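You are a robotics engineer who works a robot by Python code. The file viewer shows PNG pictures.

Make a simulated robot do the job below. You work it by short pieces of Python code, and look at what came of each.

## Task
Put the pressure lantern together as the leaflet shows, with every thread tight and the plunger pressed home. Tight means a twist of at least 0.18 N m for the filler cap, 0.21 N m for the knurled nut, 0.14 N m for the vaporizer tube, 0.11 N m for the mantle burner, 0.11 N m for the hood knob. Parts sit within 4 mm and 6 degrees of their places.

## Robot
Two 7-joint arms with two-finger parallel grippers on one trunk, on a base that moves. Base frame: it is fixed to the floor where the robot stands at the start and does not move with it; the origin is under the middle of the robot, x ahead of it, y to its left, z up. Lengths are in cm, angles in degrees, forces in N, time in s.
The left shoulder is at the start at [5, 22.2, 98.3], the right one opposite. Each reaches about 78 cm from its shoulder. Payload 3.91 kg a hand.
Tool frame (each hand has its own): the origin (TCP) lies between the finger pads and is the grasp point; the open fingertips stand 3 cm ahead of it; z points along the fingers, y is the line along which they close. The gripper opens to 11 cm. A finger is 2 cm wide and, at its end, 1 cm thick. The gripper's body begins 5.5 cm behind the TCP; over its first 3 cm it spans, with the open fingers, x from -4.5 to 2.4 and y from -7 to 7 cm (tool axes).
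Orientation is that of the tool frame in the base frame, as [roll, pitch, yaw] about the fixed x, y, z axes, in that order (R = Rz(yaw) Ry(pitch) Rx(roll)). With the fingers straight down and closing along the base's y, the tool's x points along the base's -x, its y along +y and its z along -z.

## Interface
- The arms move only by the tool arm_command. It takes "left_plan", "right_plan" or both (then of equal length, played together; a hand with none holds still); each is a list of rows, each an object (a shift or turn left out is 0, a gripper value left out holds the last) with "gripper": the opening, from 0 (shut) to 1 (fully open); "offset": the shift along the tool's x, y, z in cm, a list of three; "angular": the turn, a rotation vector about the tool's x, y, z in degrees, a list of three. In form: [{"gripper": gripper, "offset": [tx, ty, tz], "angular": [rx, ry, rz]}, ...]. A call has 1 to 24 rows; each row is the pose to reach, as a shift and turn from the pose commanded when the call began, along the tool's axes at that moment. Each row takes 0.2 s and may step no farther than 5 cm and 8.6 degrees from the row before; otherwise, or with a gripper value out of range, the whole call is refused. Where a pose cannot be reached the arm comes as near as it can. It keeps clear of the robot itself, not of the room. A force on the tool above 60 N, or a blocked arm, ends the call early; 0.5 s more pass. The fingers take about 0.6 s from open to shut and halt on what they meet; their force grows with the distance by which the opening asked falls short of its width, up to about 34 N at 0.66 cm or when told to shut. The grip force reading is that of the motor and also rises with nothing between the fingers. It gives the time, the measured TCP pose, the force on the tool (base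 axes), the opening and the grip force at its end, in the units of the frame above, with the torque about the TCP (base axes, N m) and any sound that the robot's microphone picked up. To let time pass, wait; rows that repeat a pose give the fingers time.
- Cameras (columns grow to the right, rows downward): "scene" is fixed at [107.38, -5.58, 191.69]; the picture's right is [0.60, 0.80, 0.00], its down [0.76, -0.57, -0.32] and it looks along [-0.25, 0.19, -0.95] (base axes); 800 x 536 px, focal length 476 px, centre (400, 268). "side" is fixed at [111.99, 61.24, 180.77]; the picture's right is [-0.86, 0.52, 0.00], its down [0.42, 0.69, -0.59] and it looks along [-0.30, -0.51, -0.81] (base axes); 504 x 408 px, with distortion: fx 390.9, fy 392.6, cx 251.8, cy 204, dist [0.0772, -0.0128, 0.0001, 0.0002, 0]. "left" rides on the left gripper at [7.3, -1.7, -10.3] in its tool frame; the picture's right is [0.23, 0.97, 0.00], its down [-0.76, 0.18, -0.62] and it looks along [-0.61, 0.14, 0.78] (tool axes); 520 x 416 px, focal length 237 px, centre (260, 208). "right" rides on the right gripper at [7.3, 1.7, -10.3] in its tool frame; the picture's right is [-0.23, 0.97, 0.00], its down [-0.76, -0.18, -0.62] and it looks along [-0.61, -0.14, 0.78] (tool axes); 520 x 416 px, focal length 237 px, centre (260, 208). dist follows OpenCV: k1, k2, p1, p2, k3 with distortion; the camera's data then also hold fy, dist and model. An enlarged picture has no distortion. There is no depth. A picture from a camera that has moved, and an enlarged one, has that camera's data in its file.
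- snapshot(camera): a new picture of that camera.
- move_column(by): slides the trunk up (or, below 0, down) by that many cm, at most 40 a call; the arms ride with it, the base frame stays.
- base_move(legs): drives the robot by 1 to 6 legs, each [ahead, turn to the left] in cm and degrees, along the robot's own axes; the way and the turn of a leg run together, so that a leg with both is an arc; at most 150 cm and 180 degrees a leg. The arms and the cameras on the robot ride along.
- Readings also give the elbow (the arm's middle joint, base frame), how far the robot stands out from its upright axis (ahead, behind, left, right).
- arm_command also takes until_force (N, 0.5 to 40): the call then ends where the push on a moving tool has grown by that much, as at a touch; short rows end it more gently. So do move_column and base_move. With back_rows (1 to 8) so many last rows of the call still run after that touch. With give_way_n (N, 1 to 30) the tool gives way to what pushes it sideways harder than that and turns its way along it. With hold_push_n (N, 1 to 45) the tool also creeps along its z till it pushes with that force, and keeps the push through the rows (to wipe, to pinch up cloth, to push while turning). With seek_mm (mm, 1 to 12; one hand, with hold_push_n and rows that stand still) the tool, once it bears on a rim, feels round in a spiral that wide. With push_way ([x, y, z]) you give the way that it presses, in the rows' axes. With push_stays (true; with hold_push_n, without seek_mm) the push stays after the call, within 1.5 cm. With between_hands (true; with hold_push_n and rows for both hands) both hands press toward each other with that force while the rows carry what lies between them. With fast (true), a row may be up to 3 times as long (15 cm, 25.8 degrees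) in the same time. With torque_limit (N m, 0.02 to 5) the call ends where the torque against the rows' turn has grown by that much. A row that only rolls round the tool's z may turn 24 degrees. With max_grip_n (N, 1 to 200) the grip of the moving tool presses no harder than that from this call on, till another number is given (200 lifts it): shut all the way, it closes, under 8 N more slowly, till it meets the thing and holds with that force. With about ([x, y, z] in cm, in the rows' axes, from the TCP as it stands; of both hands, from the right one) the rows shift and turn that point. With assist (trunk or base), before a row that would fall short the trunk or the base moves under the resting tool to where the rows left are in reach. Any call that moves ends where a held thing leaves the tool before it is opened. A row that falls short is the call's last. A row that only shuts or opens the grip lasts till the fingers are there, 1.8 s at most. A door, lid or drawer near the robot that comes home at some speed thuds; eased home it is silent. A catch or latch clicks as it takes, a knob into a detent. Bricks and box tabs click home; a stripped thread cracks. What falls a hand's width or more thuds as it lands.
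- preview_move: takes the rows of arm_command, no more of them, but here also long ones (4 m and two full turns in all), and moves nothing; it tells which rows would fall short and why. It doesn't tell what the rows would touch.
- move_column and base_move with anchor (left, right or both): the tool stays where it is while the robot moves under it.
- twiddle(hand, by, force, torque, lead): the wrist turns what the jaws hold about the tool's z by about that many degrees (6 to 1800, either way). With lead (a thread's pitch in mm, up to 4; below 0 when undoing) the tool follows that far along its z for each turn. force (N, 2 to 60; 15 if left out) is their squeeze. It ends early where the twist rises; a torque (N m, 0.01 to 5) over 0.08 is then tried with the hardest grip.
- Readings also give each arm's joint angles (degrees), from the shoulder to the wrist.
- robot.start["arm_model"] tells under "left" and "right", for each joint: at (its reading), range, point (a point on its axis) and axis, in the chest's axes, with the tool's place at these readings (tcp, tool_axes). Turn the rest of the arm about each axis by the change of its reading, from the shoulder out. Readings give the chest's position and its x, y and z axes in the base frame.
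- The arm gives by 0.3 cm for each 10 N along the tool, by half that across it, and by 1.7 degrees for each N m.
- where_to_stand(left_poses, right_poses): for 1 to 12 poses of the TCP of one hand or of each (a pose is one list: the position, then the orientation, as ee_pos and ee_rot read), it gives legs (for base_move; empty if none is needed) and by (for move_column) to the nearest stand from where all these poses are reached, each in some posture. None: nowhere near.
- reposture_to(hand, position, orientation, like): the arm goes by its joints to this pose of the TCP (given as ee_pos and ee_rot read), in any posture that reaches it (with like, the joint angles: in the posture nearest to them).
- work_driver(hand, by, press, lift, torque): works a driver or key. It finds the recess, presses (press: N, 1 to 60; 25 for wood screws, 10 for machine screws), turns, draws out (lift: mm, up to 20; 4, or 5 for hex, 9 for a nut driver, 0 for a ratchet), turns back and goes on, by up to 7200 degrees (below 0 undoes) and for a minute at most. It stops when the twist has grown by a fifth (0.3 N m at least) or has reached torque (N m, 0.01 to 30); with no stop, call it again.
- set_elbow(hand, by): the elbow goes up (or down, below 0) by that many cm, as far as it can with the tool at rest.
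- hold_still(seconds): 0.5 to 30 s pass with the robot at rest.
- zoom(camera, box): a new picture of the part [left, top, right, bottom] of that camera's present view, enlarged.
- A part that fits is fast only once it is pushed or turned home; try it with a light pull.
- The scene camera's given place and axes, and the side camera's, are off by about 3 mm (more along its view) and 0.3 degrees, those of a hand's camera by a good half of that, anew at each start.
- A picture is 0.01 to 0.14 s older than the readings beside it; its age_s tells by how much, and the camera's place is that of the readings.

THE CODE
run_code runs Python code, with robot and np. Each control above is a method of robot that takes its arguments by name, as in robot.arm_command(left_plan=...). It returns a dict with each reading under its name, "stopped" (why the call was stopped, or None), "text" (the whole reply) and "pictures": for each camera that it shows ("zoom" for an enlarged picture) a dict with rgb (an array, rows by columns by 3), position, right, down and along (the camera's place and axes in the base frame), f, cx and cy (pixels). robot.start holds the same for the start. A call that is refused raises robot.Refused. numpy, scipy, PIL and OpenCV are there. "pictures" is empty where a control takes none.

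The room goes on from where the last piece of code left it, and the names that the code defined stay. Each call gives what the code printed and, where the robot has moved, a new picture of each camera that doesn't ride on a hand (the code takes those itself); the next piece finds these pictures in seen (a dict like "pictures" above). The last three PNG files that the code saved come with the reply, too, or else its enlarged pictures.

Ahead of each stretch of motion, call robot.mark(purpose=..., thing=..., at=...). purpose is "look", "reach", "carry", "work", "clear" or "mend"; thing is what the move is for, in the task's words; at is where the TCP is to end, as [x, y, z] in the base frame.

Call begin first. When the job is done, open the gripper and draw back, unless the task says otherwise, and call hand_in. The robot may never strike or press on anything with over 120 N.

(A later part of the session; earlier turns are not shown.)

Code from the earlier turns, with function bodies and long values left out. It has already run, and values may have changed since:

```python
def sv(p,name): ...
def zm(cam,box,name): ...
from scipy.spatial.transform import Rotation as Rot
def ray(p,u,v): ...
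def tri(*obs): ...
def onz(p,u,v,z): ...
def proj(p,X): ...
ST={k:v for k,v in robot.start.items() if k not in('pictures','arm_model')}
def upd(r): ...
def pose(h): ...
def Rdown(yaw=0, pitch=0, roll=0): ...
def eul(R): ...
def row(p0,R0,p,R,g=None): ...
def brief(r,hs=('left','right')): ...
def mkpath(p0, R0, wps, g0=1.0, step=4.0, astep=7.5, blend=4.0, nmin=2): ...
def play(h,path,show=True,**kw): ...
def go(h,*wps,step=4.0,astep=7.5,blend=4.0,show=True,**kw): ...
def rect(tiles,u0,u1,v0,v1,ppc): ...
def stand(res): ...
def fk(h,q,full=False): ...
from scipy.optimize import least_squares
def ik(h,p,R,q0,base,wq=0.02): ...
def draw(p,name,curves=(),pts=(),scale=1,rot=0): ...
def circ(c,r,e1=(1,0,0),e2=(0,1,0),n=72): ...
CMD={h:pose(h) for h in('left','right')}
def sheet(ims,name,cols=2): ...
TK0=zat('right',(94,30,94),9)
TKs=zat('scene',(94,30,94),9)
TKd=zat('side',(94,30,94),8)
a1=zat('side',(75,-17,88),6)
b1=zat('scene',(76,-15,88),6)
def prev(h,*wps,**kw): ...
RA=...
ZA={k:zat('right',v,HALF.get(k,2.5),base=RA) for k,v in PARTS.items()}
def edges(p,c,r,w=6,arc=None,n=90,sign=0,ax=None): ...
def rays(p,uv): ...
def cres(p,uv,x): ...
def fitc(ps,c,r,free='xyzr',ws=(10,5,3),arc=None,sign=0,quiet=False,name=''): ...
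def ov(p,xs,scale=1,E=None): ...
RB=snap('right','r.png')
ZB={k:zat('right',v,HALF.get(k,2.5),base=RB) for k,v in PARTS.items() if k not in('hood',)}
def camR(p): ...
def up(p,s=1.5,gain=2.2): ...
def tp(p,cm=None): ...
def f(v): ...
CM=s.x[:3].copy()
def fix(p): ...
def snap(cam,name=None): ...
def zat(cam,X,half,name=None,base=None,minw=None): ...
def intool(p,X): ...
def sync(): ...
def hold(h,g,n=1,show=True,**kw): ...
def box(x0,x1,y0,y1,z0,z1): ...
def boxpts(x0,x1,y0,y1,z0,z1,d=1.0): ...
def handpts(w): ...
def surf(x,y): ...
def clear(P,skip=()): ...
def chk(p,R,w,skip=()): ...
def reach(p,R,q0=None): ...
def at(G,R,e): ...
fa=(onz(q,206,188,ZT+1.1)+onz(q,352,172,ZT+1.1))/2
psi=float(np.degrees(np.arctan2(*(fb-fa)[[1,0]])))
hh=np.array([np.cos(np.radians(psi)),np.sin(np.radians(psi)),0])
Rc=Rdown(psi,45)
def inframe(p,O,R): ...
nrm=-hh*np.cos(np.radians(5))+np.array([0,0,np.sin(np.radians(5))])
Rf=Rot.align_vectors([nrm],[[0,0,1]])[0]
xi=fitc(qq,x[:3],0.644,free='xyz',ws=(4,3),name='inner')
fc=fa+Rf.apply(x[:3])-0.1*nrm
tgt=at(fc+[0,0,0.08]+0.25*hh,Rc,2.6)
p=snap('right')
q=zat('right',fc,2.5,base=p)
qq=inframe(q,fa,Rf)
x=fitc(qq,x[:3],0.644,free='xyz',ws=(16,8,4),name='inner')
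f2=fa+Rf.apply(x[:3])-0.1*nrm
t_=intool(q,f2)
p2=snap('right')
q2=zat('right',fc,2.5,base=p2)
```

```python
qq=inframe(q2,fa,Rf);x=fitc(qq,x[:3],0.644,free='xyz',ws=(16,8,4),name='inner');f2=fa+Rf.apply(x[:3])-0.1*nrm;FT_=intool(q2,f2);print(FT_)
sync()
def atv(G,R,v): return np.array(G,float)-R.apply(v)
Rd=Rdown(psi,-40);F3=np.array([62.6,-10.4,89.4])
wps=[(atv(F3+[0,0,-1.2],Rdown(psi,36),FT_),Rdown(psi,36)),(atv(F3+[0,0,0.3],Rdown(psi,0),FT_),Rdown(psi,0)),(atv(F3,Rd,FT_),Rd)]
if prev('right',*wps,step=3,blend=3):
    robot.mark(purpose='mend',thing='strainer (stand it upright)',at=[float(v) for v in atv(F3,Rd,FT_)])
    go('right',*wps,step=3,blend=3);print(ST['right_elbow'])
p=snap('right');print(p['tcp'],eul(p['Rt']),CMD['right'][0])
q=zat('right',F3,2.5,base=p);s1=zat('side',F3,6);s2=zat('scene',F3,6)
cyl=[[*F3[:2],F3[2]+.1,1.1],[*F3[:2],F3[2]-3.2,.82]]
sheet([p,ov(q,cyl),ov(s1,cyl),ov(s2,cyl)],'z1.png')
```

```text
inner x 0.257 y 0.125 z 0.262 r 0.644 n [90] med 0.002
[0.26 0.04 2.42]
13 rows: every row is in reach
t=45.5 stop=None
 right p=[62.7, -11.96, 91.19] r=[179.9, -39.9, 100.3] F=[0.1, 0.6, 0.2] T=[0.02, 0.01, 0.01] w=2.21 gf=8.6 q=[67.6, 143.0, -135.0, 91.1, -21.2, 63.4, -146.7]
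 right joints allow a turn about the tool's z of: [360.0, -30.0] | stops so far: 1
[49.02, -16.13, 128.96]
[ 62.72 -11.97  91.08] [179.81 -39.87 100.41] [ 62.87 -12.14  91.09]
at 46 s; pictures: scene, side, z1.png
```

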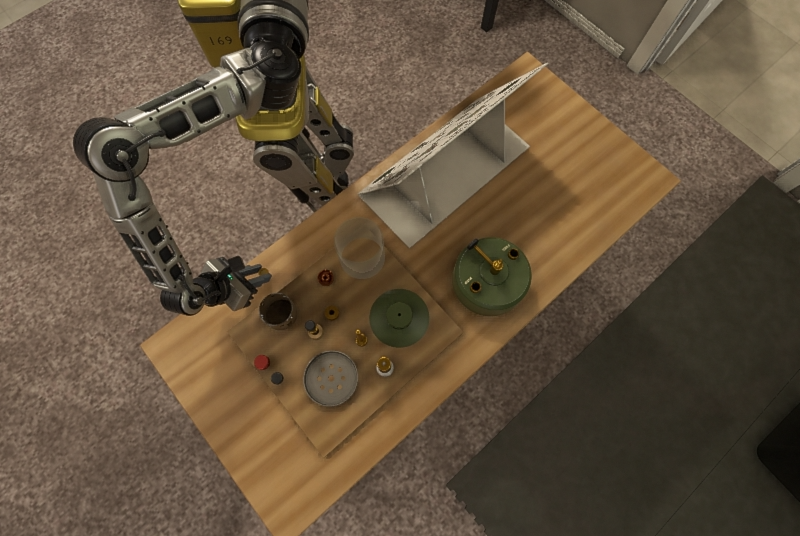

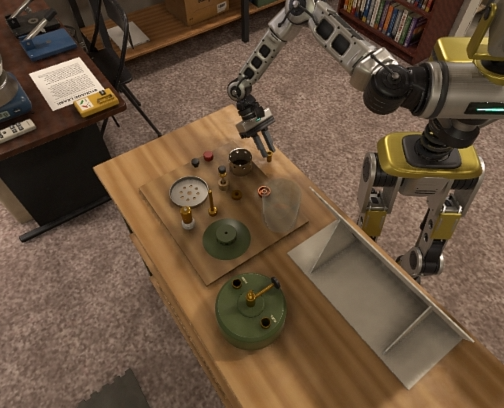

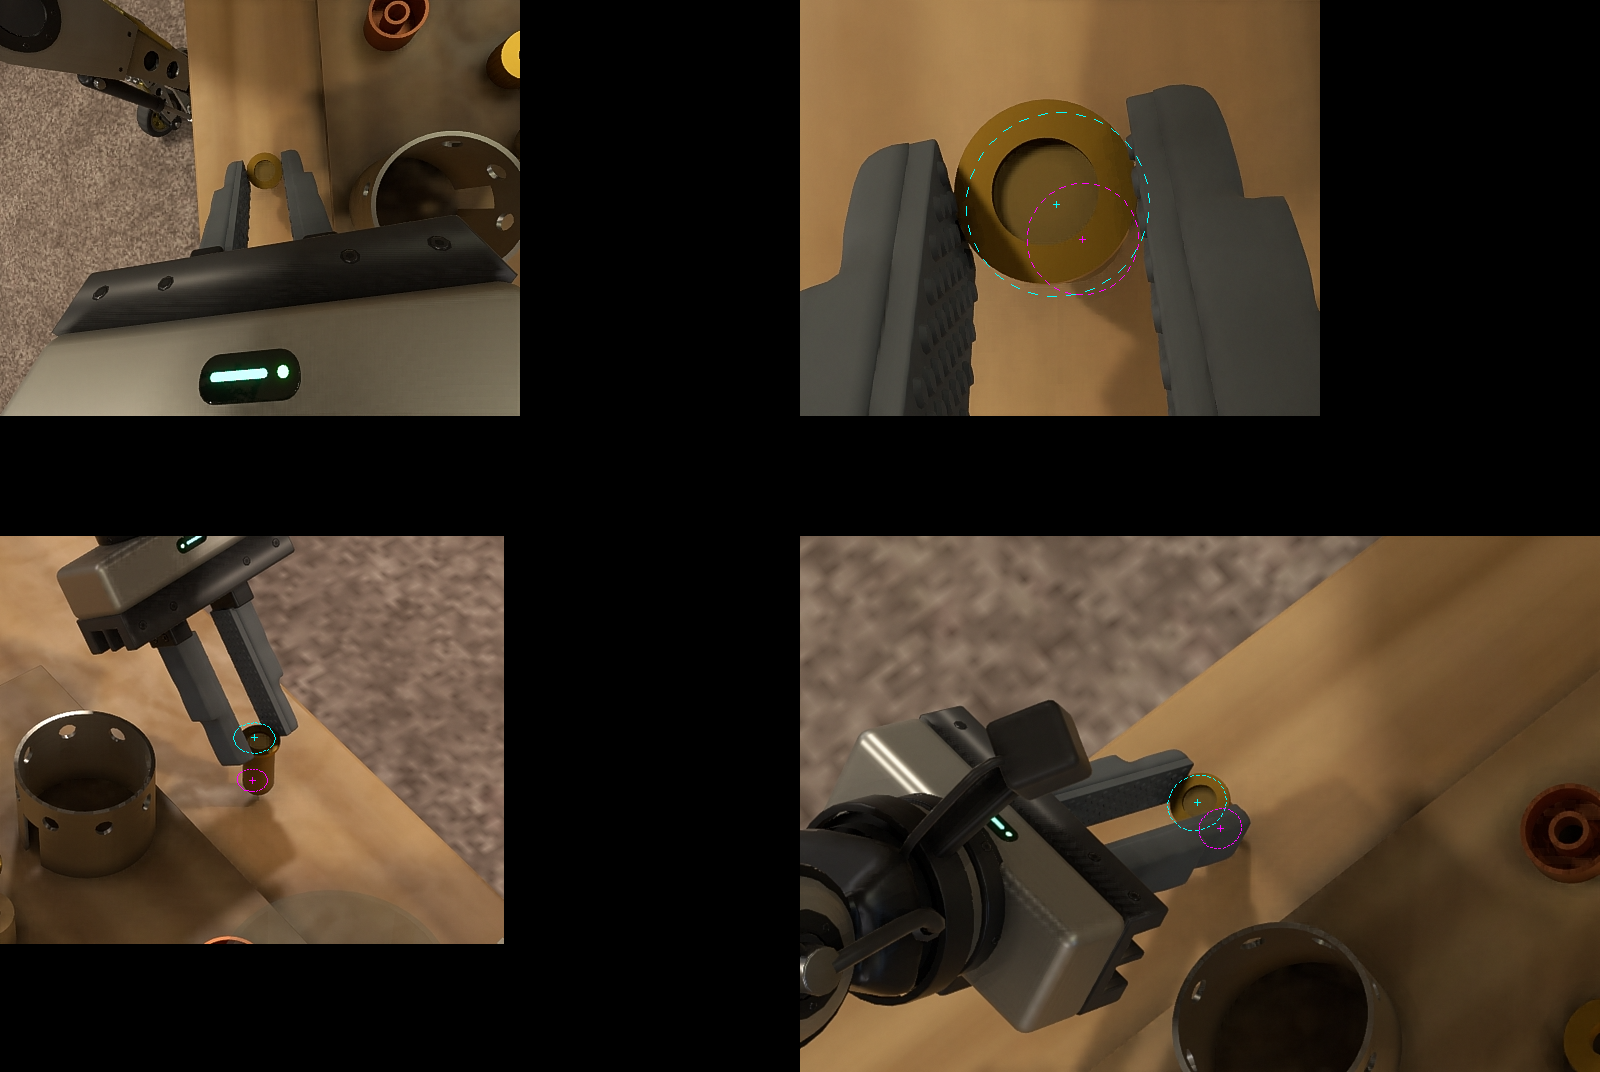

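```python
sync();p0,R0=CMD['right']
r=go('right',(p0+[0,0,-1.4],R0),step=0.5,until_force=2)
hold('right',0.34)
p=sync();q=zat('right',F3+[0,0,-.7],2.5,base=p)
x=fitc(q,p['tcp']+p['Rt'].apply(FT_)+[0,0,.1],0.644,free='xyz',ws=(16,8,4),name='inner');print(intool(q,x))
s1=zat('side',F3,6)
sheet([ov(q,[x]),s1],'z1.png')
```

```text
t=46.9 stop=stopped in row 4 (right hand): the force on the tool changed by as much as was asked; the commanded pose now lies on the row's line, as far along as the tool got
 right p=[62.6, -12.0, 90.4] r=[179.9, -39.8, 100.3] F=[0.7, -0.1, -0.4] T=[-0.02, 0.0, -0.03] w=2.21 gf=9.2 q=[69.0, 142.4, -136.2, 90.2, -21.5, 62.9, -146.8]
 right joints allow a turn about the tool's z of: [360.0, -30.0] | stops so far: 1 | stopped in row 4 (right hand): the force on the tool changed by as much as was asked; the commanded pose now lies on the row's line, as far along as the tool got
t=47.4 stop=None
 right p=[62.6, -12.0, 90.4] r=[179.9, -39.8, 100.3] F=[-0.2, 0.1, 0.0] T=[0.03, 0.02, 0.06] w=3.71 gf=0.0 q=[69.0, 142.4, -136.2, 90.3, -21.5, 62.8, -146.8]
 right joints allow a turn about the tool's z of: [360.0, -30.0] | stops so far: 1
inner x 62.280 y -10.178 z 88.808 r 0.644 n [90] med 0.002
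[0.37 0.04 2.3 ]
at 47 s; pictures: scene, side, z1.png
```

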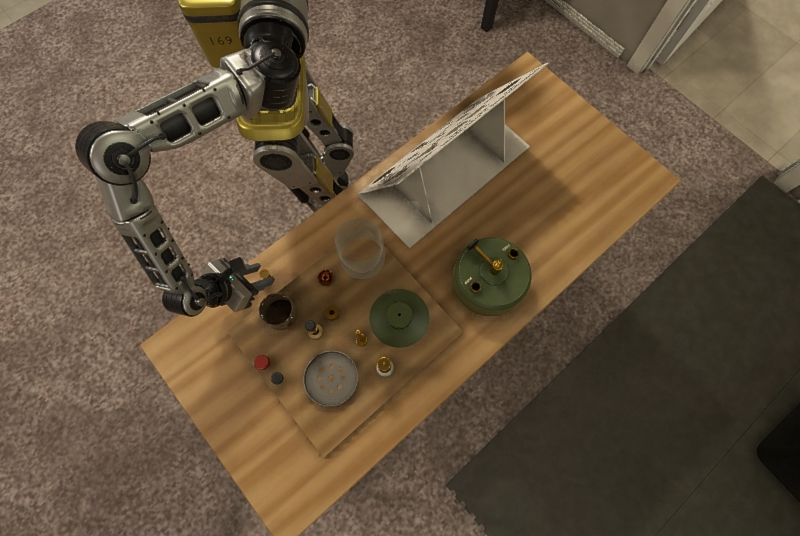

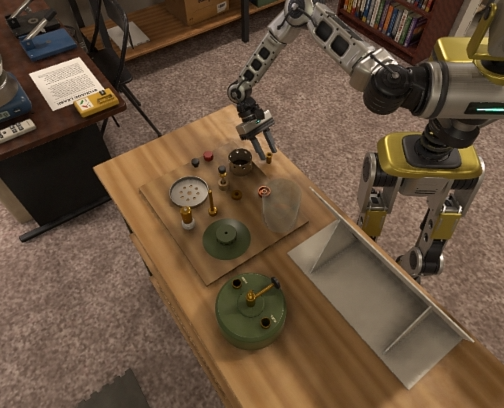

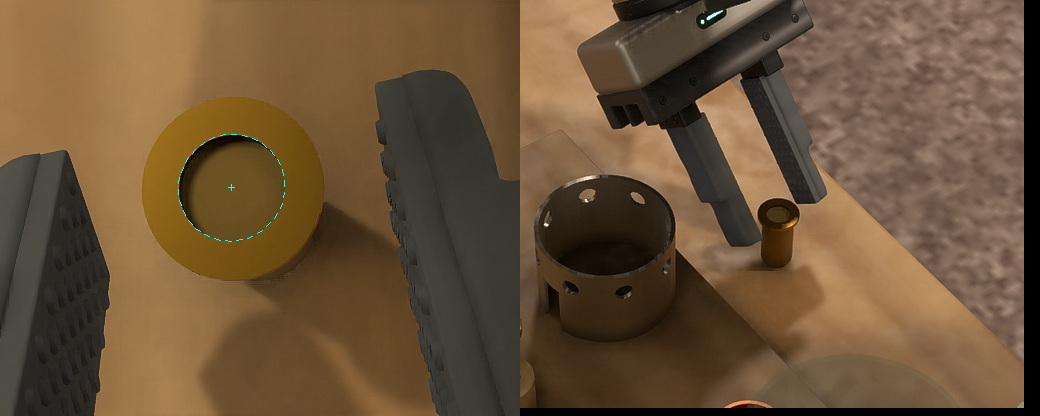

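```python
F4=x[:3].copy();Rv=Rdown(psi,0)
wps=[(atv(F4,Rdown(psi,-20),[0.1,0,2.8]),Rdown(psi,-20)),(atv(F4,Rv,[0,0,2.4]),Rv,0.31)]
if prev('right',*wps):
    robot.mark(purpose='reach',thing='strainer',at=[float(v) for v in wps[-1][0]])
    go('right',*wps,astep=7)
    p=sync();q=zat('right',F4,2.5,base=p)
    x=fitc(q,F4,0.644,free='xyz',ws=(20,10,4),name='inner');t_=intool(q,x);print(t_)
    if abs(t_[1])<0.3 and abs(t_[0])<0.4 and 2.1<t_[2]<2.6: hold('right',0.0,max_grip_n=8)
    p2=sync();q2=zat('right',F4,2.5,base=p2);x2=fitc(q2,x[:3],0.644,free='xyz',ws=(20,10,4),name='inner');print(intool(q2,x2))
    sheet([ov(q,[x],1.5),ov(q2,[x2],1.5)],'z1.png')
```

```text
7 rows: every row is in reach
t=49.7 stop=None
 right p=[62.38, -10.25, 91.34] r=[179.9, 0.0, 100.3] F=[0.3, 0.7, -0.2] T=[-0.01, -0.01, 0.01] w=3.68 gf=0.1 q=[24.0, 134.3, -119.1, 125.9, -28.6, 4.2, -125.5]
 right joints allow a turn about the tool's z of: [360.0, -90.0] | stops so far: 1
inner x 62.474 y -10.138 z 88.817 r 0.644 n [90] med 0.002
[ 0.18 -0.07  2.51]
t=51.1 stop=None
 right p=[62.39, -10.26, 91.35] r=[179.9, 0.1, 99.8] F=[-0.5, 0.4, 0.2] T=[-0.01, 0.01, 0.02] w=2.19 gf=9.1 q=[24.0, 134.4, -119.2, 125.9, -28.5, 4.3, -125.3]
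 right joints allow a turn about the tool's z of: [360.0, -90.0] | stops so far: 1
inner x 62.422 y -10.013 z 88.738 r 0.644 n [90] med 0.005
[0.22 0.04 2.47]
at 51 s; pictures: scene, side, z1.png
```

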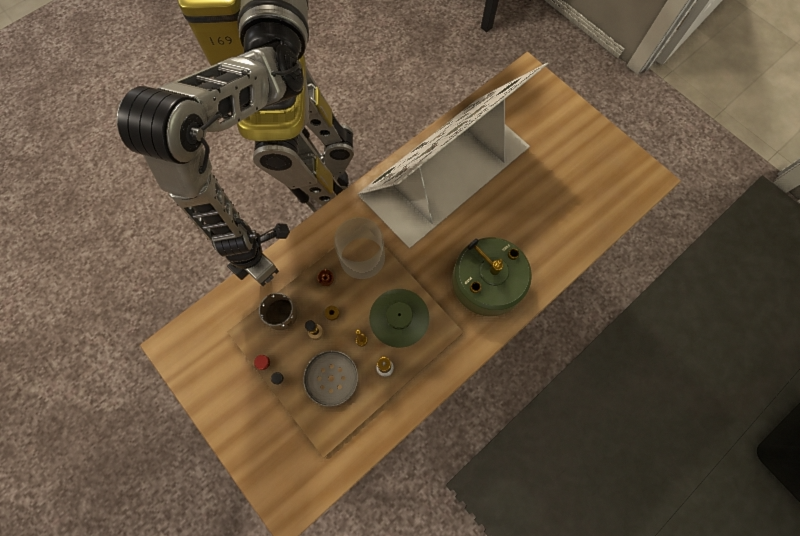

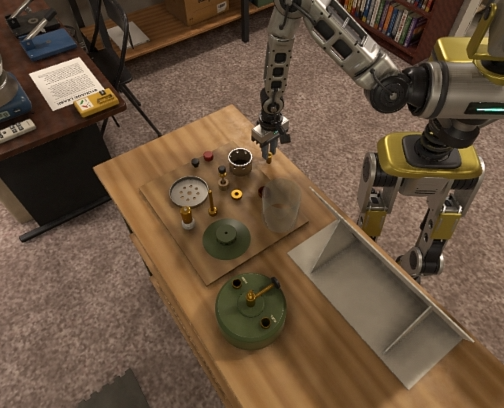

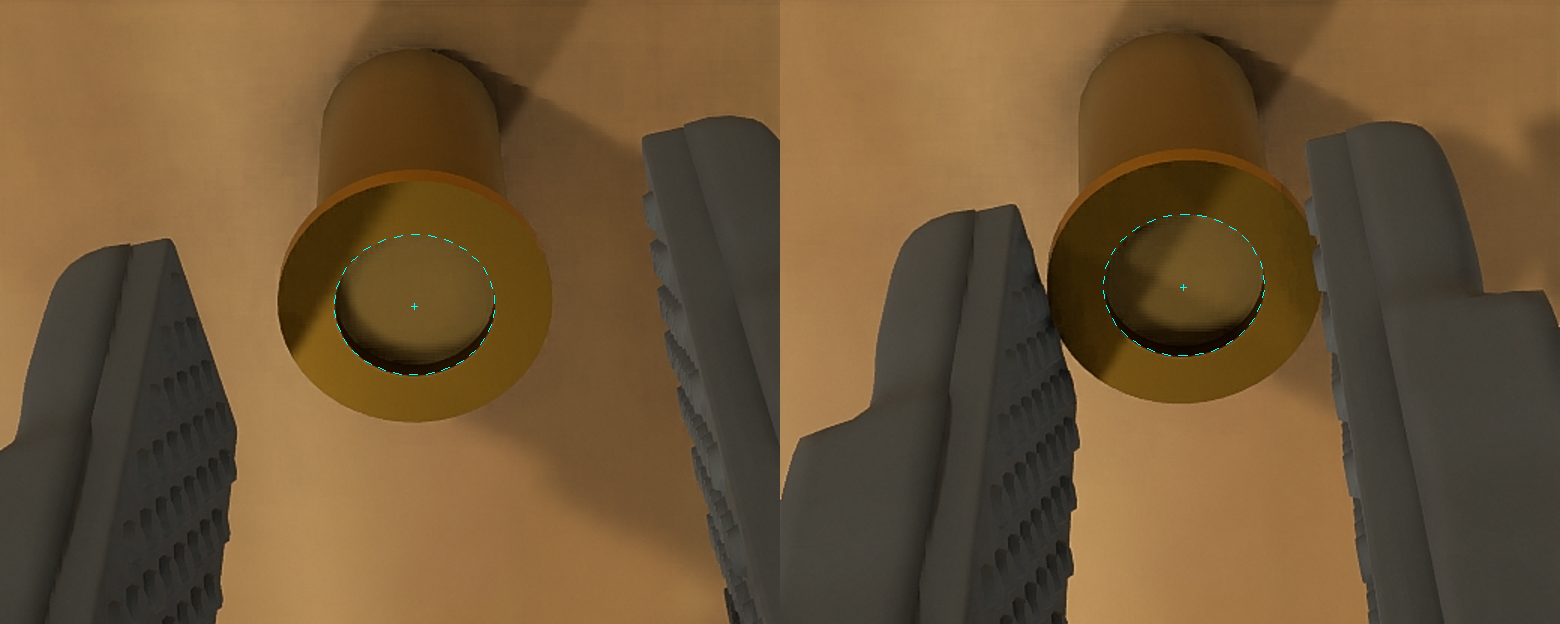

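```python
CM[1]-=0.04
for p_ in [RA,RB,TK0,*ZA.values(),*ZB.values(),q2]: fix(p_)
HELD=np.array([0.22,0,2.47])
Rk=Rdown(-20)
wps=[((63,-9.5,96),Rdown(-78)),((72,-5,103.5),Rdown(-60)),((88,14,107),Rdown(-30)),((93.3,34,106.5),Rk),((93.5,36.3,102.2),Rk)]
if prev('right',*wps):
    robot.mark(purpose='carry',thing='strainer into the FUEL neck',at=[93.5,36.3,96.6])
    go('right',*wps);print(ST['right_elbow'],ST['chest position'])
    p=sync();TA=p;TAf=zat('right',(93.5,36.3,93.8),2.5,base=p);TAs=zat('right',(94,30.3,96),3.5,base=p);TAp=zat('right',(94.4,24.6,93.3),2.5,base=p);TAh=zat('right',p['tcp']+[0,0,-3.5],2.5,base=p)
    sheet([p,TAf,TAs,TAp],'z1.png')
```

```text
19 rows: right hand would fall short: row 4, 5, 6, 7, 8, 9, 10, 11, 12, 13, 14, 15, 16 (row 4: joint 2, 7 at its end (1 is at the shoulder); short by 1.7 cm and 2.0 degrees; another posture of the arm reaches the last pose; with assist the robot looks for a place from which the rows are in reach)
at 51 s; pictures: scene, side
```

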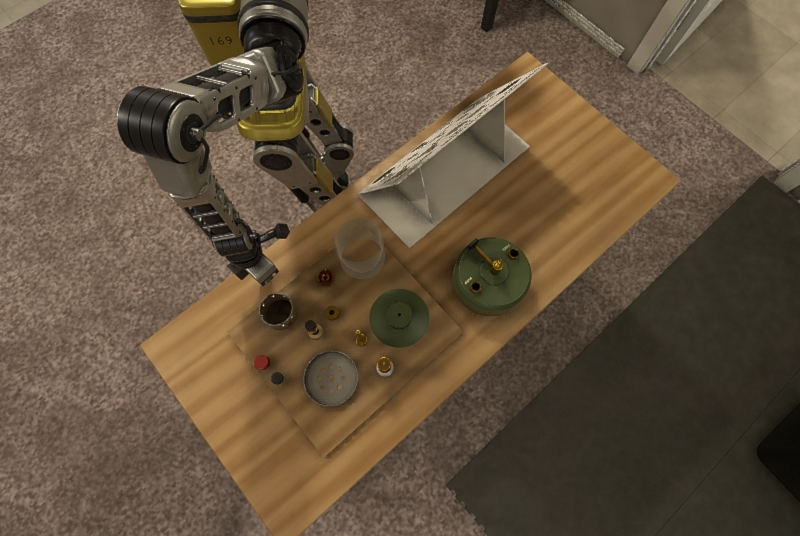

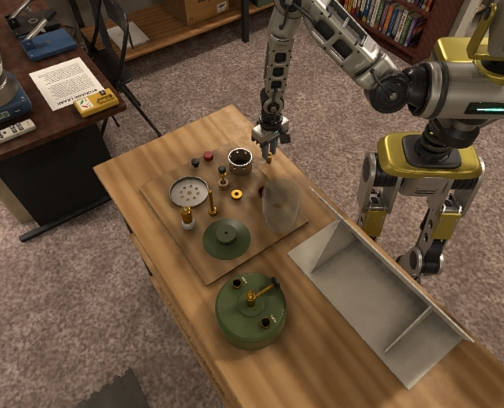

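```python
def pathclear(wps,w,held=None,skip=(),**kw):
    p0,R0=CMD['right'];best=(99,'')
    for P_,R,g in mkpath(p0,R0,wps,0,**kw):
        f,b=handpts(w);pts=np.vstack([f,b] if held is None else [f,b,held]);d=clear(P_+R.apply(pts),skip)
        if d[0]<best[0]: best=(round(float(d[0]),1),d[1],P_.round(1))
    return best
def cylpts(r,z0,z1,c=(0,0)): return np.vstack([circ((c[0],c[1],z),r,n=24) for z in np.linspace(z0,z1,max(2,int(abs(z1-z0))+1))])
opts=[[((63.5,-8.5,94),Rdown(-80)),((72,-3,96.5),Rdown(-75)),((82,5,101),Rdown(-55)),((90,20,107.5),Rdown(-35)),((93.3,34.5,107),Rk),((93.5,36.3,102.2),Rk)],
      [((65,-7,94),Rdown(-80)),((78,0,96.5),Rdown(-75)),((85,9,101),Rdown(-55)),((90,21,107.5),Rdown(-35)),((93.3,34.5,107),Rk),((93.5,36.3,102.2),Rk)]]
for wps in opts:
    print(pathclear(wps,2.2,cylpts(.85,2.5,6.1)))
    if prev('right',*wps):
        robot.mark(purpose='carry',thing='strainer into the FUEL neck',at=[93.5,36.3,96.6])
        go('right',*wps);print(ST['right_elbow'],ST['chest position'])
        p=sync();TA=p;TAf=zat('right',(93.5,36.3,93.8),2.5,base=p);TAs=zat('right',(94,30.3,96),3.5,base=p);TAp=zat('right',(94.4,24.6,93.3),2.5,base=p);TAh=zat('right',p['tcp']+[0,0,-3.5],2.5,base=p)
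        sheet([p,TAf,TAs,TAp],'z1.png');break
```

```text
(2.3, 'stem', array([ 92.6,  31.4, 107.1]))
18 rows: every row is in reach
t=55.2 stop=None
 right p=[93.46, 36.19, 102.13] r=[-179.8, 0.1, 160.1] F=[0.3, -0.1, 0.2] T=[-0.03, 0.01, 0.02] w=2.19 gf=8.9 q=[-59.4, 140.2, 12.6, 55.7, -34.0, 65.6, -118.0]
 right joints allow a turn about the tool's z of: [290.0, -60.0] | stops so far: 1
[72.91, 18.8, 131.21] [24.31, 20.54, 121.43]
at 55 s; pictures: scene, side, z1.png
```

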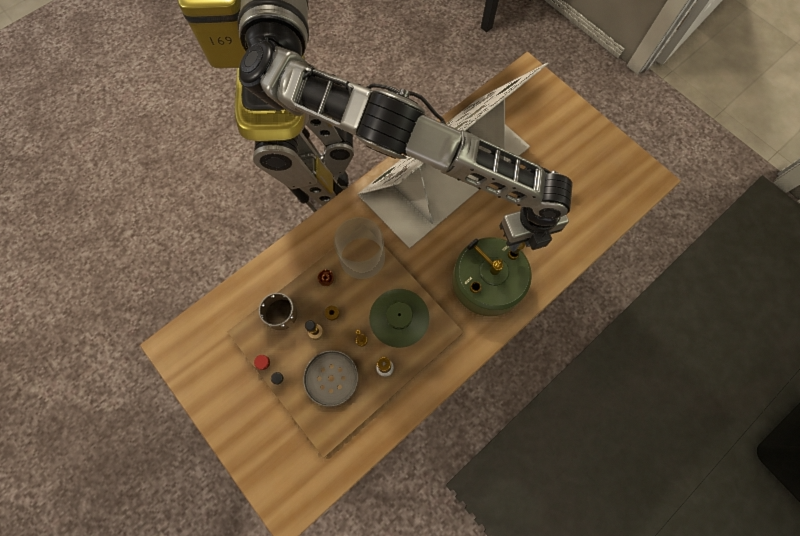

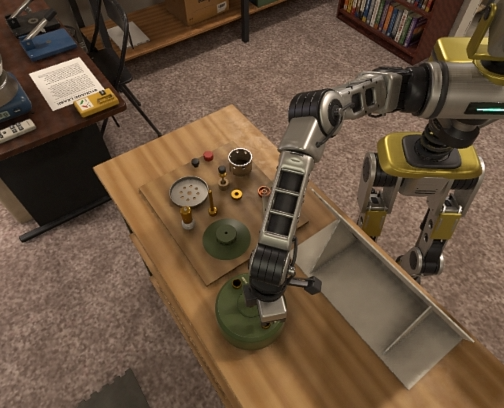

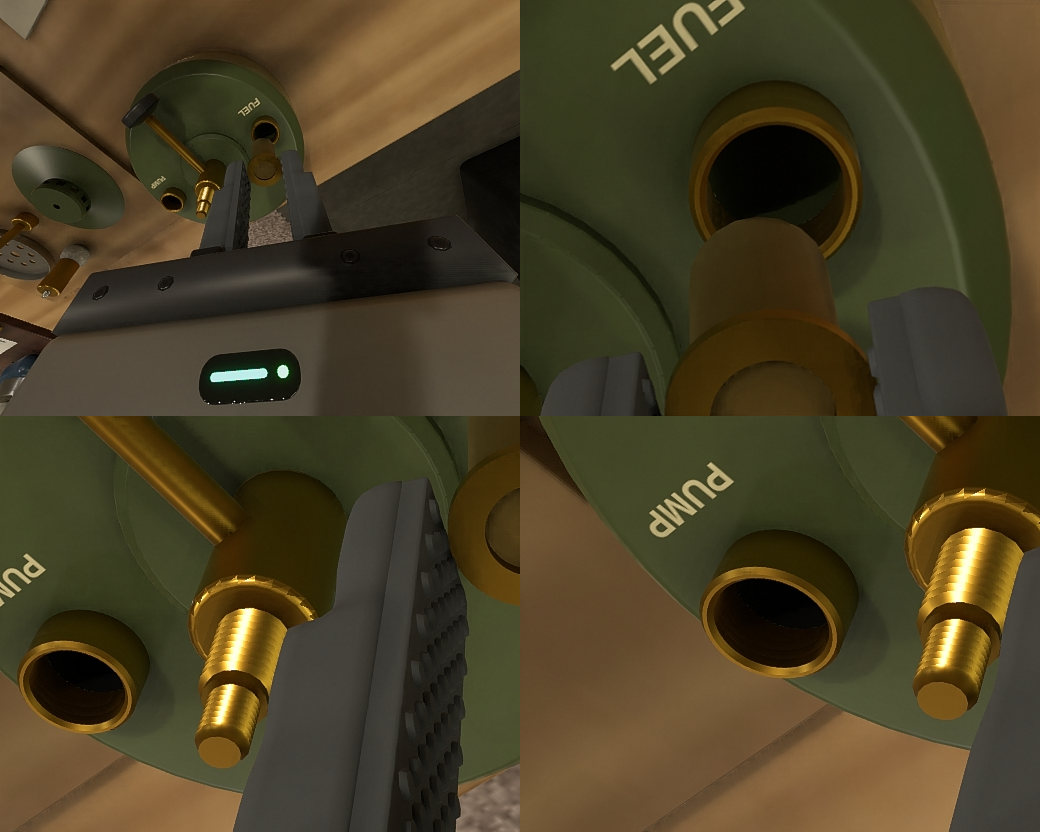

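```python
print('fuel',tri((TK0,419,290),(TAf,256,188)));print('pump',tri((TK0,143,133),(TAp,249,206)));print('stem',tri((TK0,213,277),(TAp,423,283)))
cf=tri((TK0,419,290),(TAf,256,188))[0];cp=tri((TK0,143,133),(TAp,249,206))[0];cs=tri((TK0,213,277),(TAp,423,283))[0]
fo=fitc(TAf,cf,1.15,free='xyr',arc=(-120,120),ws=(6,4,2),name='fuel outer')
fi=fitc(TAf,cf,0.93,free='xyr',arc=(-120,120),ws=(6,4,2),sign=1,name='fuel inner')
po=fitc(TAp,cp,1.15,free='xyr',ws=(6,4,2),name='pump outer')
pi_=fitc(TAp,cp,0.93,free='xyr',ws=(6,4,2),sign=1,name='pump inner')
st=fitc(TAp,cs,0.28,free='xyr',ws=(6,4,2),name='stem top')
x2=fitc(TAh,TAh['tcp']+TAh['Rt'].apply(HELD),0.644,free='xyz',ws=(8,4),name='held');print(intool(TAh,x2))
x3=fitc(TAh,x2[:3]+[0,0,-3.3],0.82,free='xy',arc=(-80,80),ws=(8,4),name='held foot');print(intool(TAh,x3))
sheet([ov(TAf,[fo,fi,x3],1.5),ov(TAp,[po,pi_,st],1.5),ov(TK0,[fo,fi,po,pi_,st],1.5),ov(TAh,[x2,x3],1.5)],'z1.png')
```

```text
fuel (array([93.02, 36.52, 94.38]), array([0., 0.]))
pump (array([94.07, 25.01, 94.11]), array([0.11, 0.11]))
stem (array([ 93.61,  30.82, 100.14]), array([0.05, 0.05]))
fuel outer x 92.942 y 36.565 z 94.382 r 1.119 n [46] med 0.009
fuel inner x 93.141 y 36.503 z 94.382 r 0.946 n [59] med 0.006
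pump outer x 94.107 y 25.026 z 94.108 r 1.039 n [90] med 0.009
pump inner x 94.068 y 25.042 z 94.108 r 1.006 n [81] med 0.002
stem top x 93.578 y 30.842 z 100.139 r 0.288 n [90] med 0.001
held x 93.238 y 36.258 z 99.727 r 0.644 n [90] med 0.005
[ 0.21 -0.    2.48]
held foot x 93.215 y 36.142 z 96.427 r 0.820 n [40] med 0.004
[ 0.19 -0.11  5.78]
at 55 s; pictures: z1.png
```

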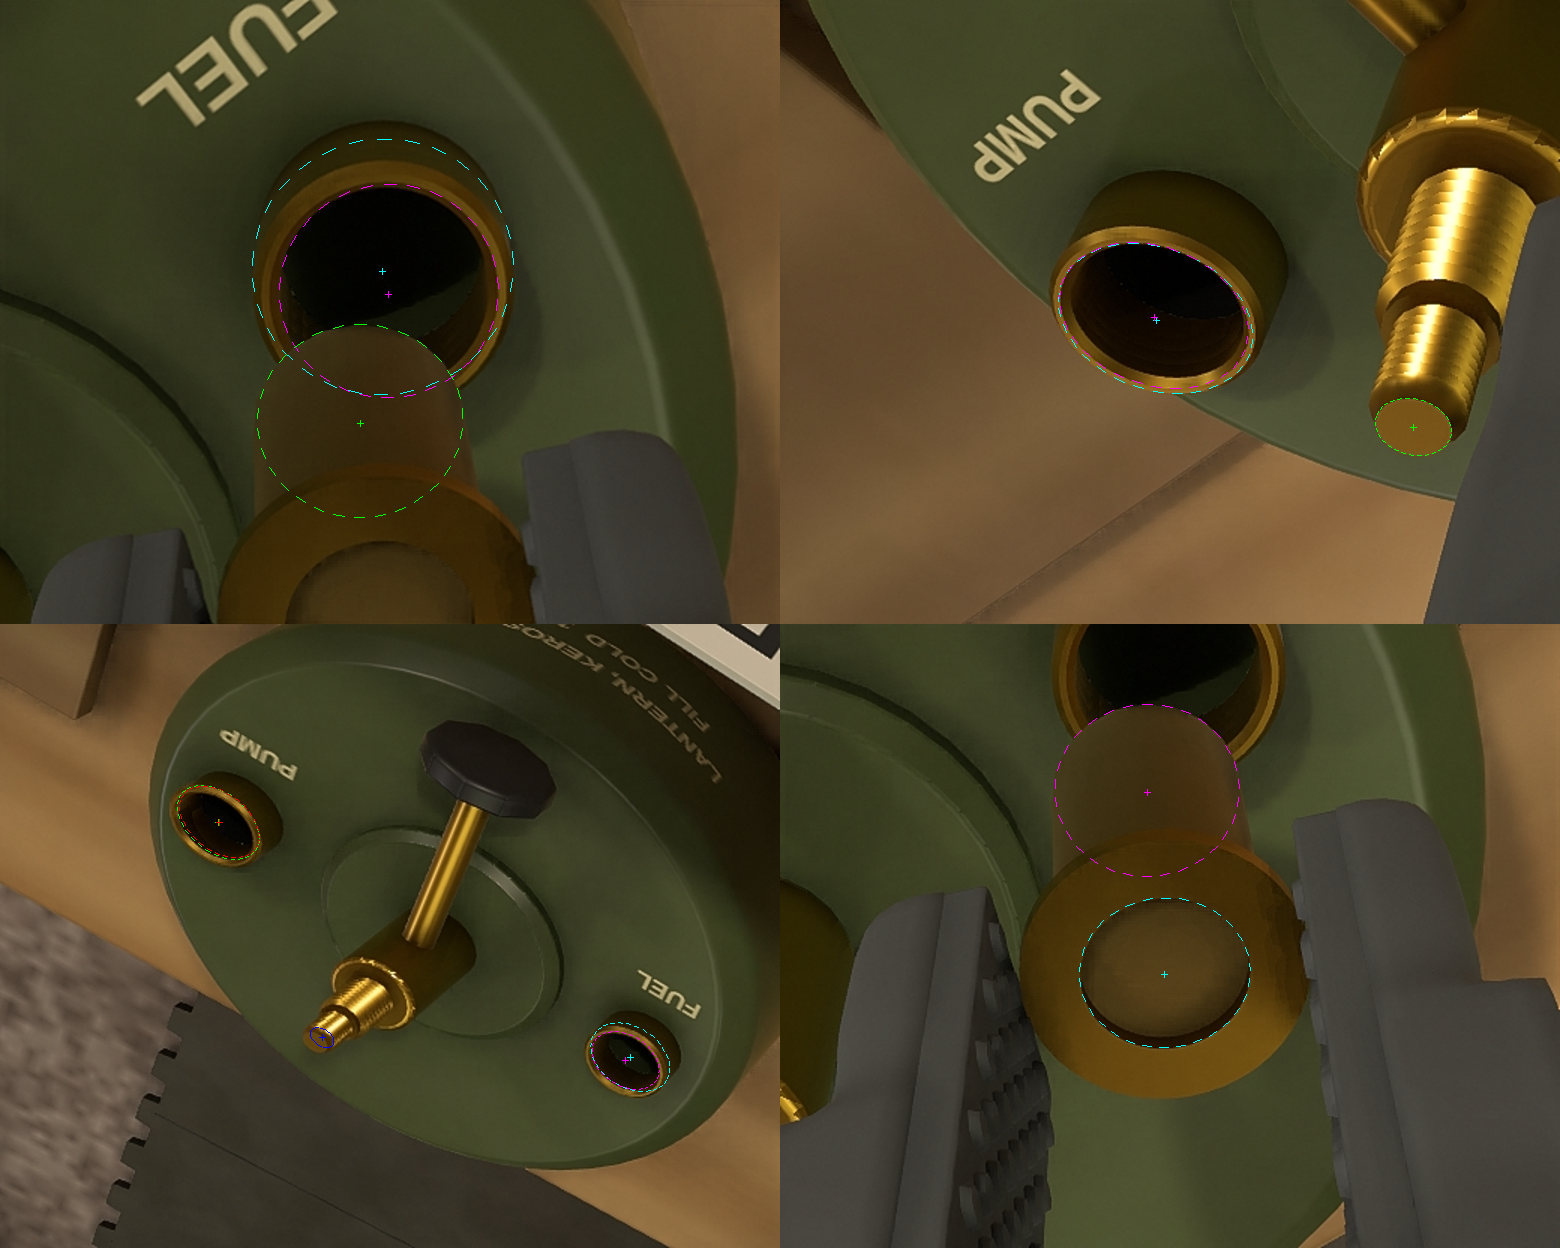

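```python
TAhood=zat('right',(88.5,8.6,89),3,base=TA);TAbur=zat('right',(95.5,-.7,93),3,base=TA)
sh=zat('scene',(91,4,91),6);dh=zat('side',(91,4,91),6)
sheet([TAhood,TAbur,dh,sh],'z1.png')
```

```text
at 55 s; pictures: z1.png
```

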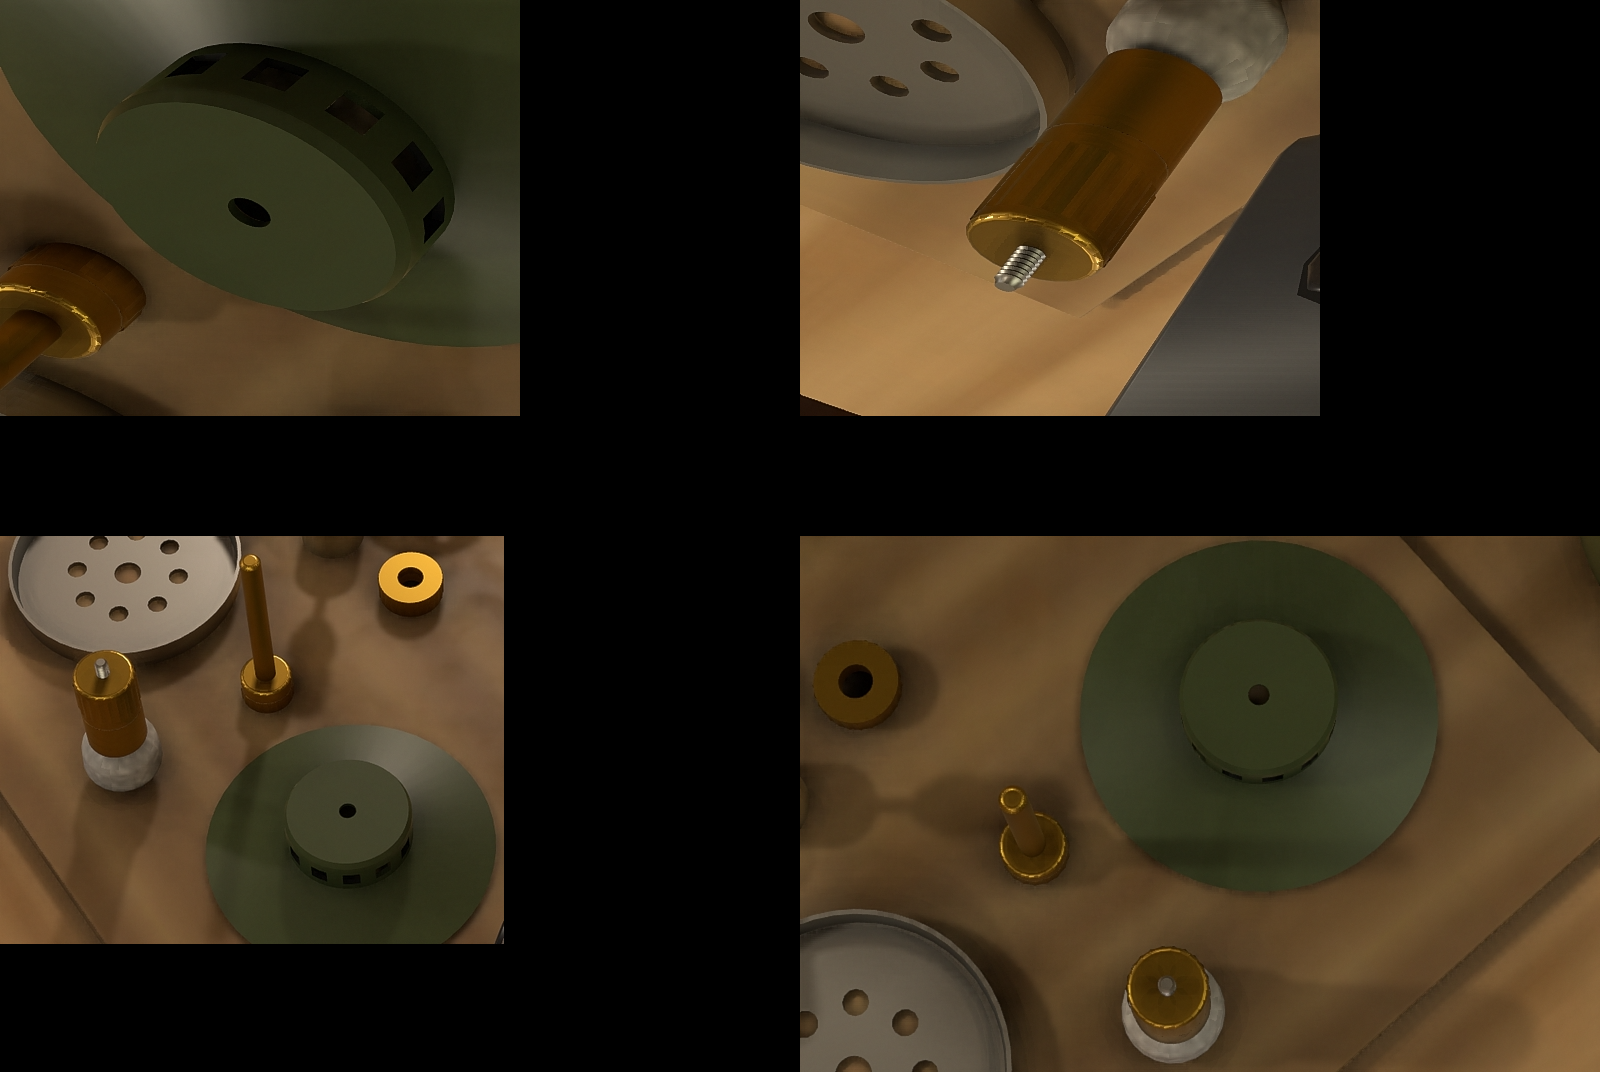

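```python
OB=[('hood','TA',TAhood,249.5,212),('hood','A',ZA['hood'],289,214),('hood','side',dh,347.5,274.5),('hood','scene',sh,458.5,158.5),
('stud','TA',TAbur,208,284),('stud','A',ZA['burner'],346,331),('stud','side',dh,101,127),('stud','scene',sh,366,450),
('plate','TA',TAbur,36,26),('plate','A',ZA['plate'],273,196),('plate','B',ZB['plate'],303,195),('plate','side',dh,127.5,37),
('tube','A',ZA['tube'],354,356),('tube','side',dh,250.5,24.5),('tube','scene',sh,212,263),
('nut','A',ZA['nut'],281,210),('nut','side',dh,410.5,41),('nut','scene',sh,55.5,145),
('fuel','TA',TAf,257,191),('fuel','scene',TKs,522,171),('fuel','side',TKd,353,336),('fuel','0',TK0,419,290),
('pump','TA',TAp,249.5,211.5),('pump','scene',TKs,291.5,371),('pump','side',TKd,182,109),('pump','0',TK0,144,133),
('stem','TA',TAp,422.5,285),('stem','scene',TKs,442,214),('stem','side',TKd,265,156),('stem','0',TK0,211,279),
('str','A',ZA['strainer'],229,235),('str','B',ZB['strainer'],282.5,236),('str','side',a1,271,128),('str','scene',b1,217,255)]
def corr(p,v):
    q=dict(p);R=Rot.from_rotvec(v[3:6],degrees=True);q['position']=np.array(p['position'])+v[:3]
    for k in('right','down','along'): q[k]=R.apply(p[k])
    return q
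def BA(OB):
    pn=sorted({o[0] for o in OB});vn=sorted({o[1] for o in OB})
    X0=np.array([tri(*[o[2:] for o in OB if o[0]==n])[0] for n in pn])
    def f(z):
        X=z[:3*len(pn)].reshape(-1,3);V=z[3*len(pn):].reshape(-1,6);r=[]
        for n,v,p,u,w in OB: r+=list((proj(corr(p,V[vn.index(v)]),X[pn.index(n)])-[u,w])/1.0)
        for i,v in enumerate(vn):
            sp,sr=(0.35,0.3) if v in('scene','side') else (0.07,0.13)
            r+=list(V[i,:3]/sp)+list(V[i,3:]/sr)
        return np.array(r)
    s=least_squares(f,np.r_[X0.ravel(),np.zeros(6*len(vn))],loss='soft_l1')
    X=s.x[:3*len(pn)].reshape(-1,3);V=s.x[3*len(pn):].reshape(-1,6)
    cov=np.linalg.inv(s.jac.T@s.jac);sd=np.sqrt(np.diag(cov))[:3*len(pn)].reshape(-1,3)
    for n,x,e in zip(pn,X,sd): print(n,x,e)
    for n,v in zip(vn,V): print(n,v)
    print(s.fun[:2*len(OB)].round(1))
    return dict(zip(pn,X)),dict(zip(vn,V))
PT,VC=BA(OB)
```

```text
fuel [93.44 36.38 93.43] [0.09 0.07 0.14]
hood [88.56  8.58 88.99] [0.07 0.07 0.1 ]
nut [78.65 -3.   87.01] [0.07 0.07 0.14]
plate [ 90.49 -11.33  86.06] [0.08 0.08 0.11]
pump [94.31 24.76 93.56] [0.08 0.08 0.11]
stem [93.88 30.58 99.61] [0.08 0.07 0.11]
str [ 72.04 -19.72  89.43] [0.07 0.1  0.16]
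stud [95.77 -0.71 94.74] [0.08 0.07 0.09]
tube [87.73 -1.26 96.26] [0.07 0.07 0.1 ]
0 [-0.03 -0.01 -0.02 -0.04  0.17 -0.04]
A [ 0.02  0.08  0.06  0.14 -0.01  0.01]
B [-0.05 -0.03  0.03 -0.02  0.02  0.03]
TA [ 0.07 -0.01 -0.13  0.09 -0.07  0.08]
scene [-0.15  0.13  0.    0.11 -0.02  0.26]
side [ 0.05 -0.26  0.14  0.16 -0.07 -0.13]
[-0.1 -0.2  0.4  0.2  0.3  0.2 -0.4  0.5 -0.3 -0.3  0.1  0.  -0.8  0.1  0.1  0.   0.5  0.7 -0.5 -0.5  0.2 -0.1  0.3 -0.5  0.   0.1 -0.1  0.5 -0.3 -0.2  0.2
 -0.2  0.1 -0.3 -0.2  0.5 -0.2  0.5 -1.2 -0.3  0.5  2.   0.5  0.2 -0.  -0.7  0.8  0.3 -0.3 -2.7 -0.4  0.5  0.2  0.   0.6 -0.3 -0.3 -0.6  0.1 -1.8 -0.   0.3
 -0.2  0.1  0.2  0.7  0.5 -0.3]
at 55 s; pictures: none, as the robot has not moved
```

```python
c0=onz(TAf,259,193,93.62)
fi=fitc(TAf,c0,0.99,free='xyr',arc=(-120,120),ws=(4,2),sign=1,name='fuel inner')
pi_=fitc(TAp,onz(TAp,249.5,211.5,93.62),1.03,free='xyr',ws=(4,2),sign=1,name='pump inner')
st=fitc(TAp,onz(TAp,422.5,285,99.72),0.29,free='xyr',ws=(4,2),name='stem top')
print((fi[:2]+pi_[:2])/2)
d=fi[:2]-(0.7*x3[:2]+0.3*x2[:2]);print('shift',d)
sheet([ov(TAf,[fi],2)],'z2.png',1)
p0,R0=TA['tcp'],TA['Rt'];CMD['right']=(p0,R0)
tg=p0+[*d,0]
r=go('right',((tg[0],tg[1],100.4),Rk),((tg[0],tg[1],93.62+3.12),Rk),step=1.6,blend=1,until_force=2.5)
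p=snap('right');q=zat('right',fi[:3],2.5,base=p);sheet([up(q,1.5,1.3)],'z1.png',1);print(p['tcp'])
```

```text
fuel inner x 93.399 y 36.356 z 93.620 r 0.986 n [59] med 0.006
pump inner x 94.256 y 24.644 z 93.620 r 1.033 n [81] med 0.002
stem top x 93.802 y 30.531 z 99.720 r 0.298 n [90] med 0.001
[93.83 30.5 ]
shift [0.18 0.18]
t=57.8 stop=stopped in row 5 (right hand): the force on the tool changed by as much as was asked; the commanded pose now lies on the row's line, as far along as the tool got
 right p=[93.64, 36.35, 97.76] r=[-179.9, 0.0, 159.9] F=[-1.7, 0.4, -1.5] T=[0.0, 0.07, 0.0] w=2.19 gf=8.7 q=[-65.6, 141.7, 11.0, 53.4, -29.1, 61.0, -120.4]
 right joints allow a turn about the tool's z of: [290.0, -50.0] | stops so far: 1 | stopped in row 5 (right hand): the force on the tool changed by as much as was asked; the commanded pose now lies on the row's line, as far along as the tool got
[93.65 36.37 97.78]
at 58 s; pictures: scene, side, z2.png, z1.png
```

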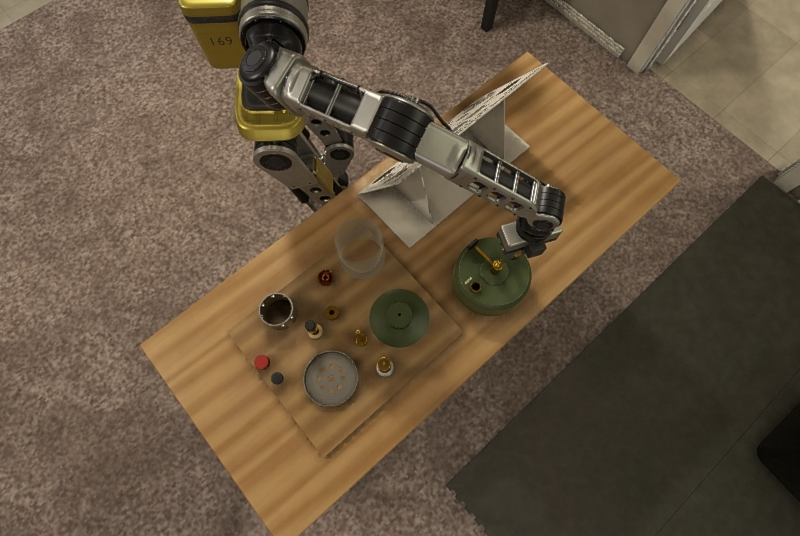

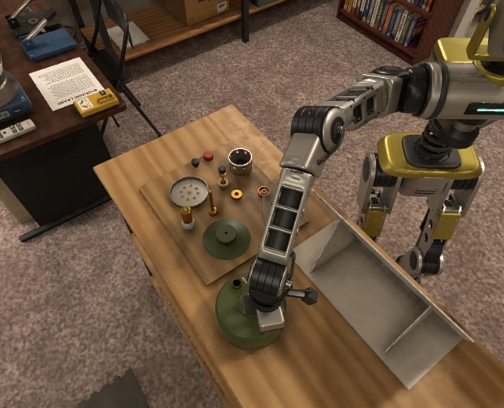

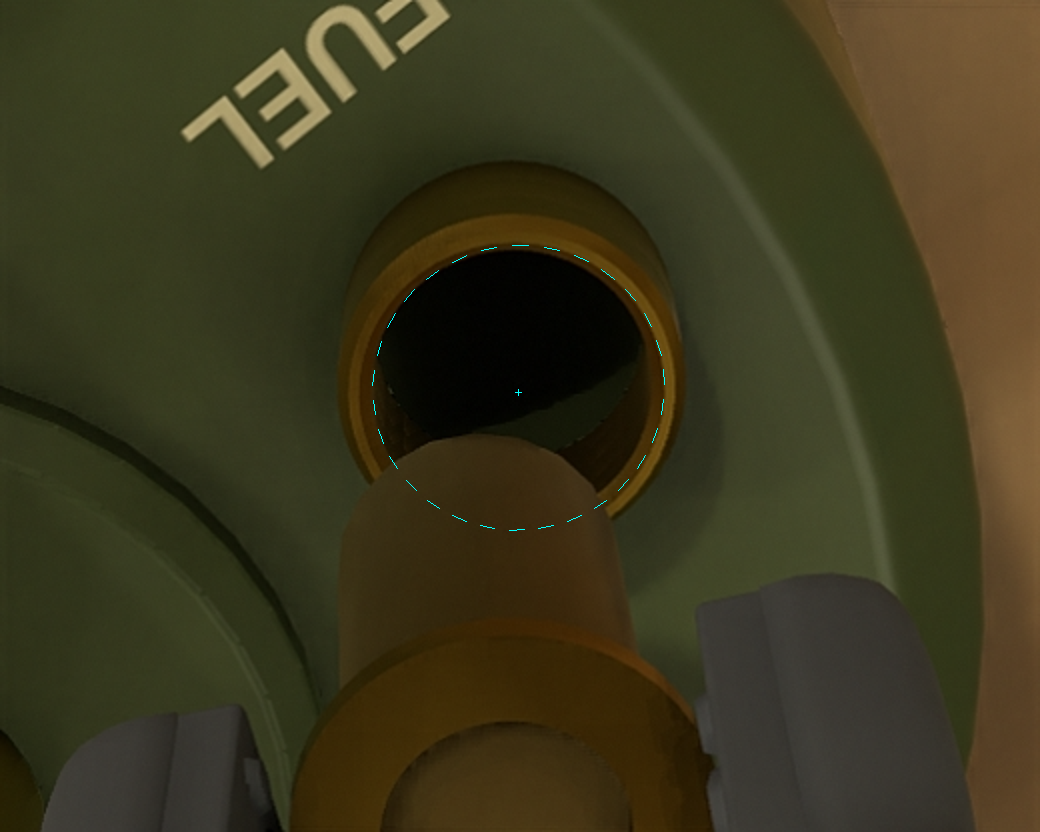

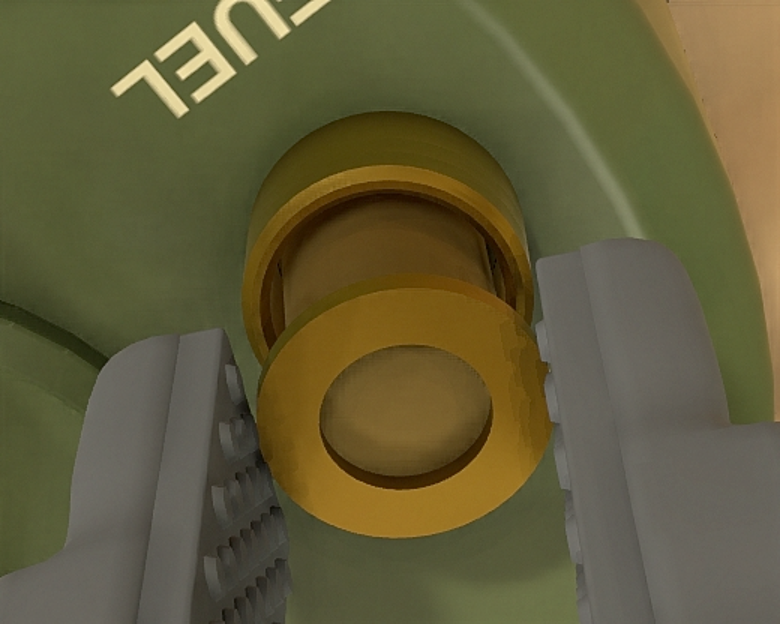

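```python
fi2=fitc(q,onz(q,388/1.5,300/1.5,93.62),1.03,free='xy',arc=(-85,85),ws=(5,3,2),sign=1,name='neck')
x2=fitc(q,q['tcp']+q['Rt'].apply(HELD),0.644,free='xyz',ws=(8,4),name='held');print(intool(q,x2),intool(q,fi2))
sheet([ov(q,[fi2,x2],1.5)],'z2.png',1)
CMD['right']=(q['tcp'],q['Rt']);d=np.clip(fi2[:2]-x2[:2],-.15,.15);print(d)
tg=q['tcp']+[*d,0];tg[2]=96.8
if prev('right',(tg,Rk)):
    r=go('right',(tg,Rk),step=0.8,until_force=3.5)
p=snap('right');q=zat('right',fi[:3],2.5,base=p);sheet([up(q,1.5,1.3)],'z1.png',1);print(p['tcp'])
```

```text
neck x 93.316 y 36.416 z 93.620 r 1.030 n [42] med 0.006
held x 93.637 y 36.323 z 94.908 r 0.644 n [90] med 0.015
[-0.01 -0.04  2.87] [ 0.32 -0.06  4.16]
[-0.15  0.09]
2 rows: every row is in reach
t=58.8 stop=stopped in row 3 (right hand): the force on the tool changed by as much as was asked; the commanded pose now lies on the row's line, as far along as the tool got
 right p=[93.63, 36.43, 97.82] r=[-179.8, 0.0, 159.9] F=[-1.7, -1.2, 0.8] T=[-0.02, 0.05, -0.04] w=2.19 gf=8.6 q=[-66.0, 141.8, 11.1, 53.1, -29.1, 61.1, -120.4]
 right joints allow a turn about the tool's z of: [290.0, -50.0] | stops so far: 1 | stopped in row 3 (right hand): the force on the tool changed by as much as was asked; the commanded pose now lies on the row's line, as far along as the tool got
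[93.76 36.44 97.64]
at 59 s; pictures: scene, side, z2.png, z1.png
```

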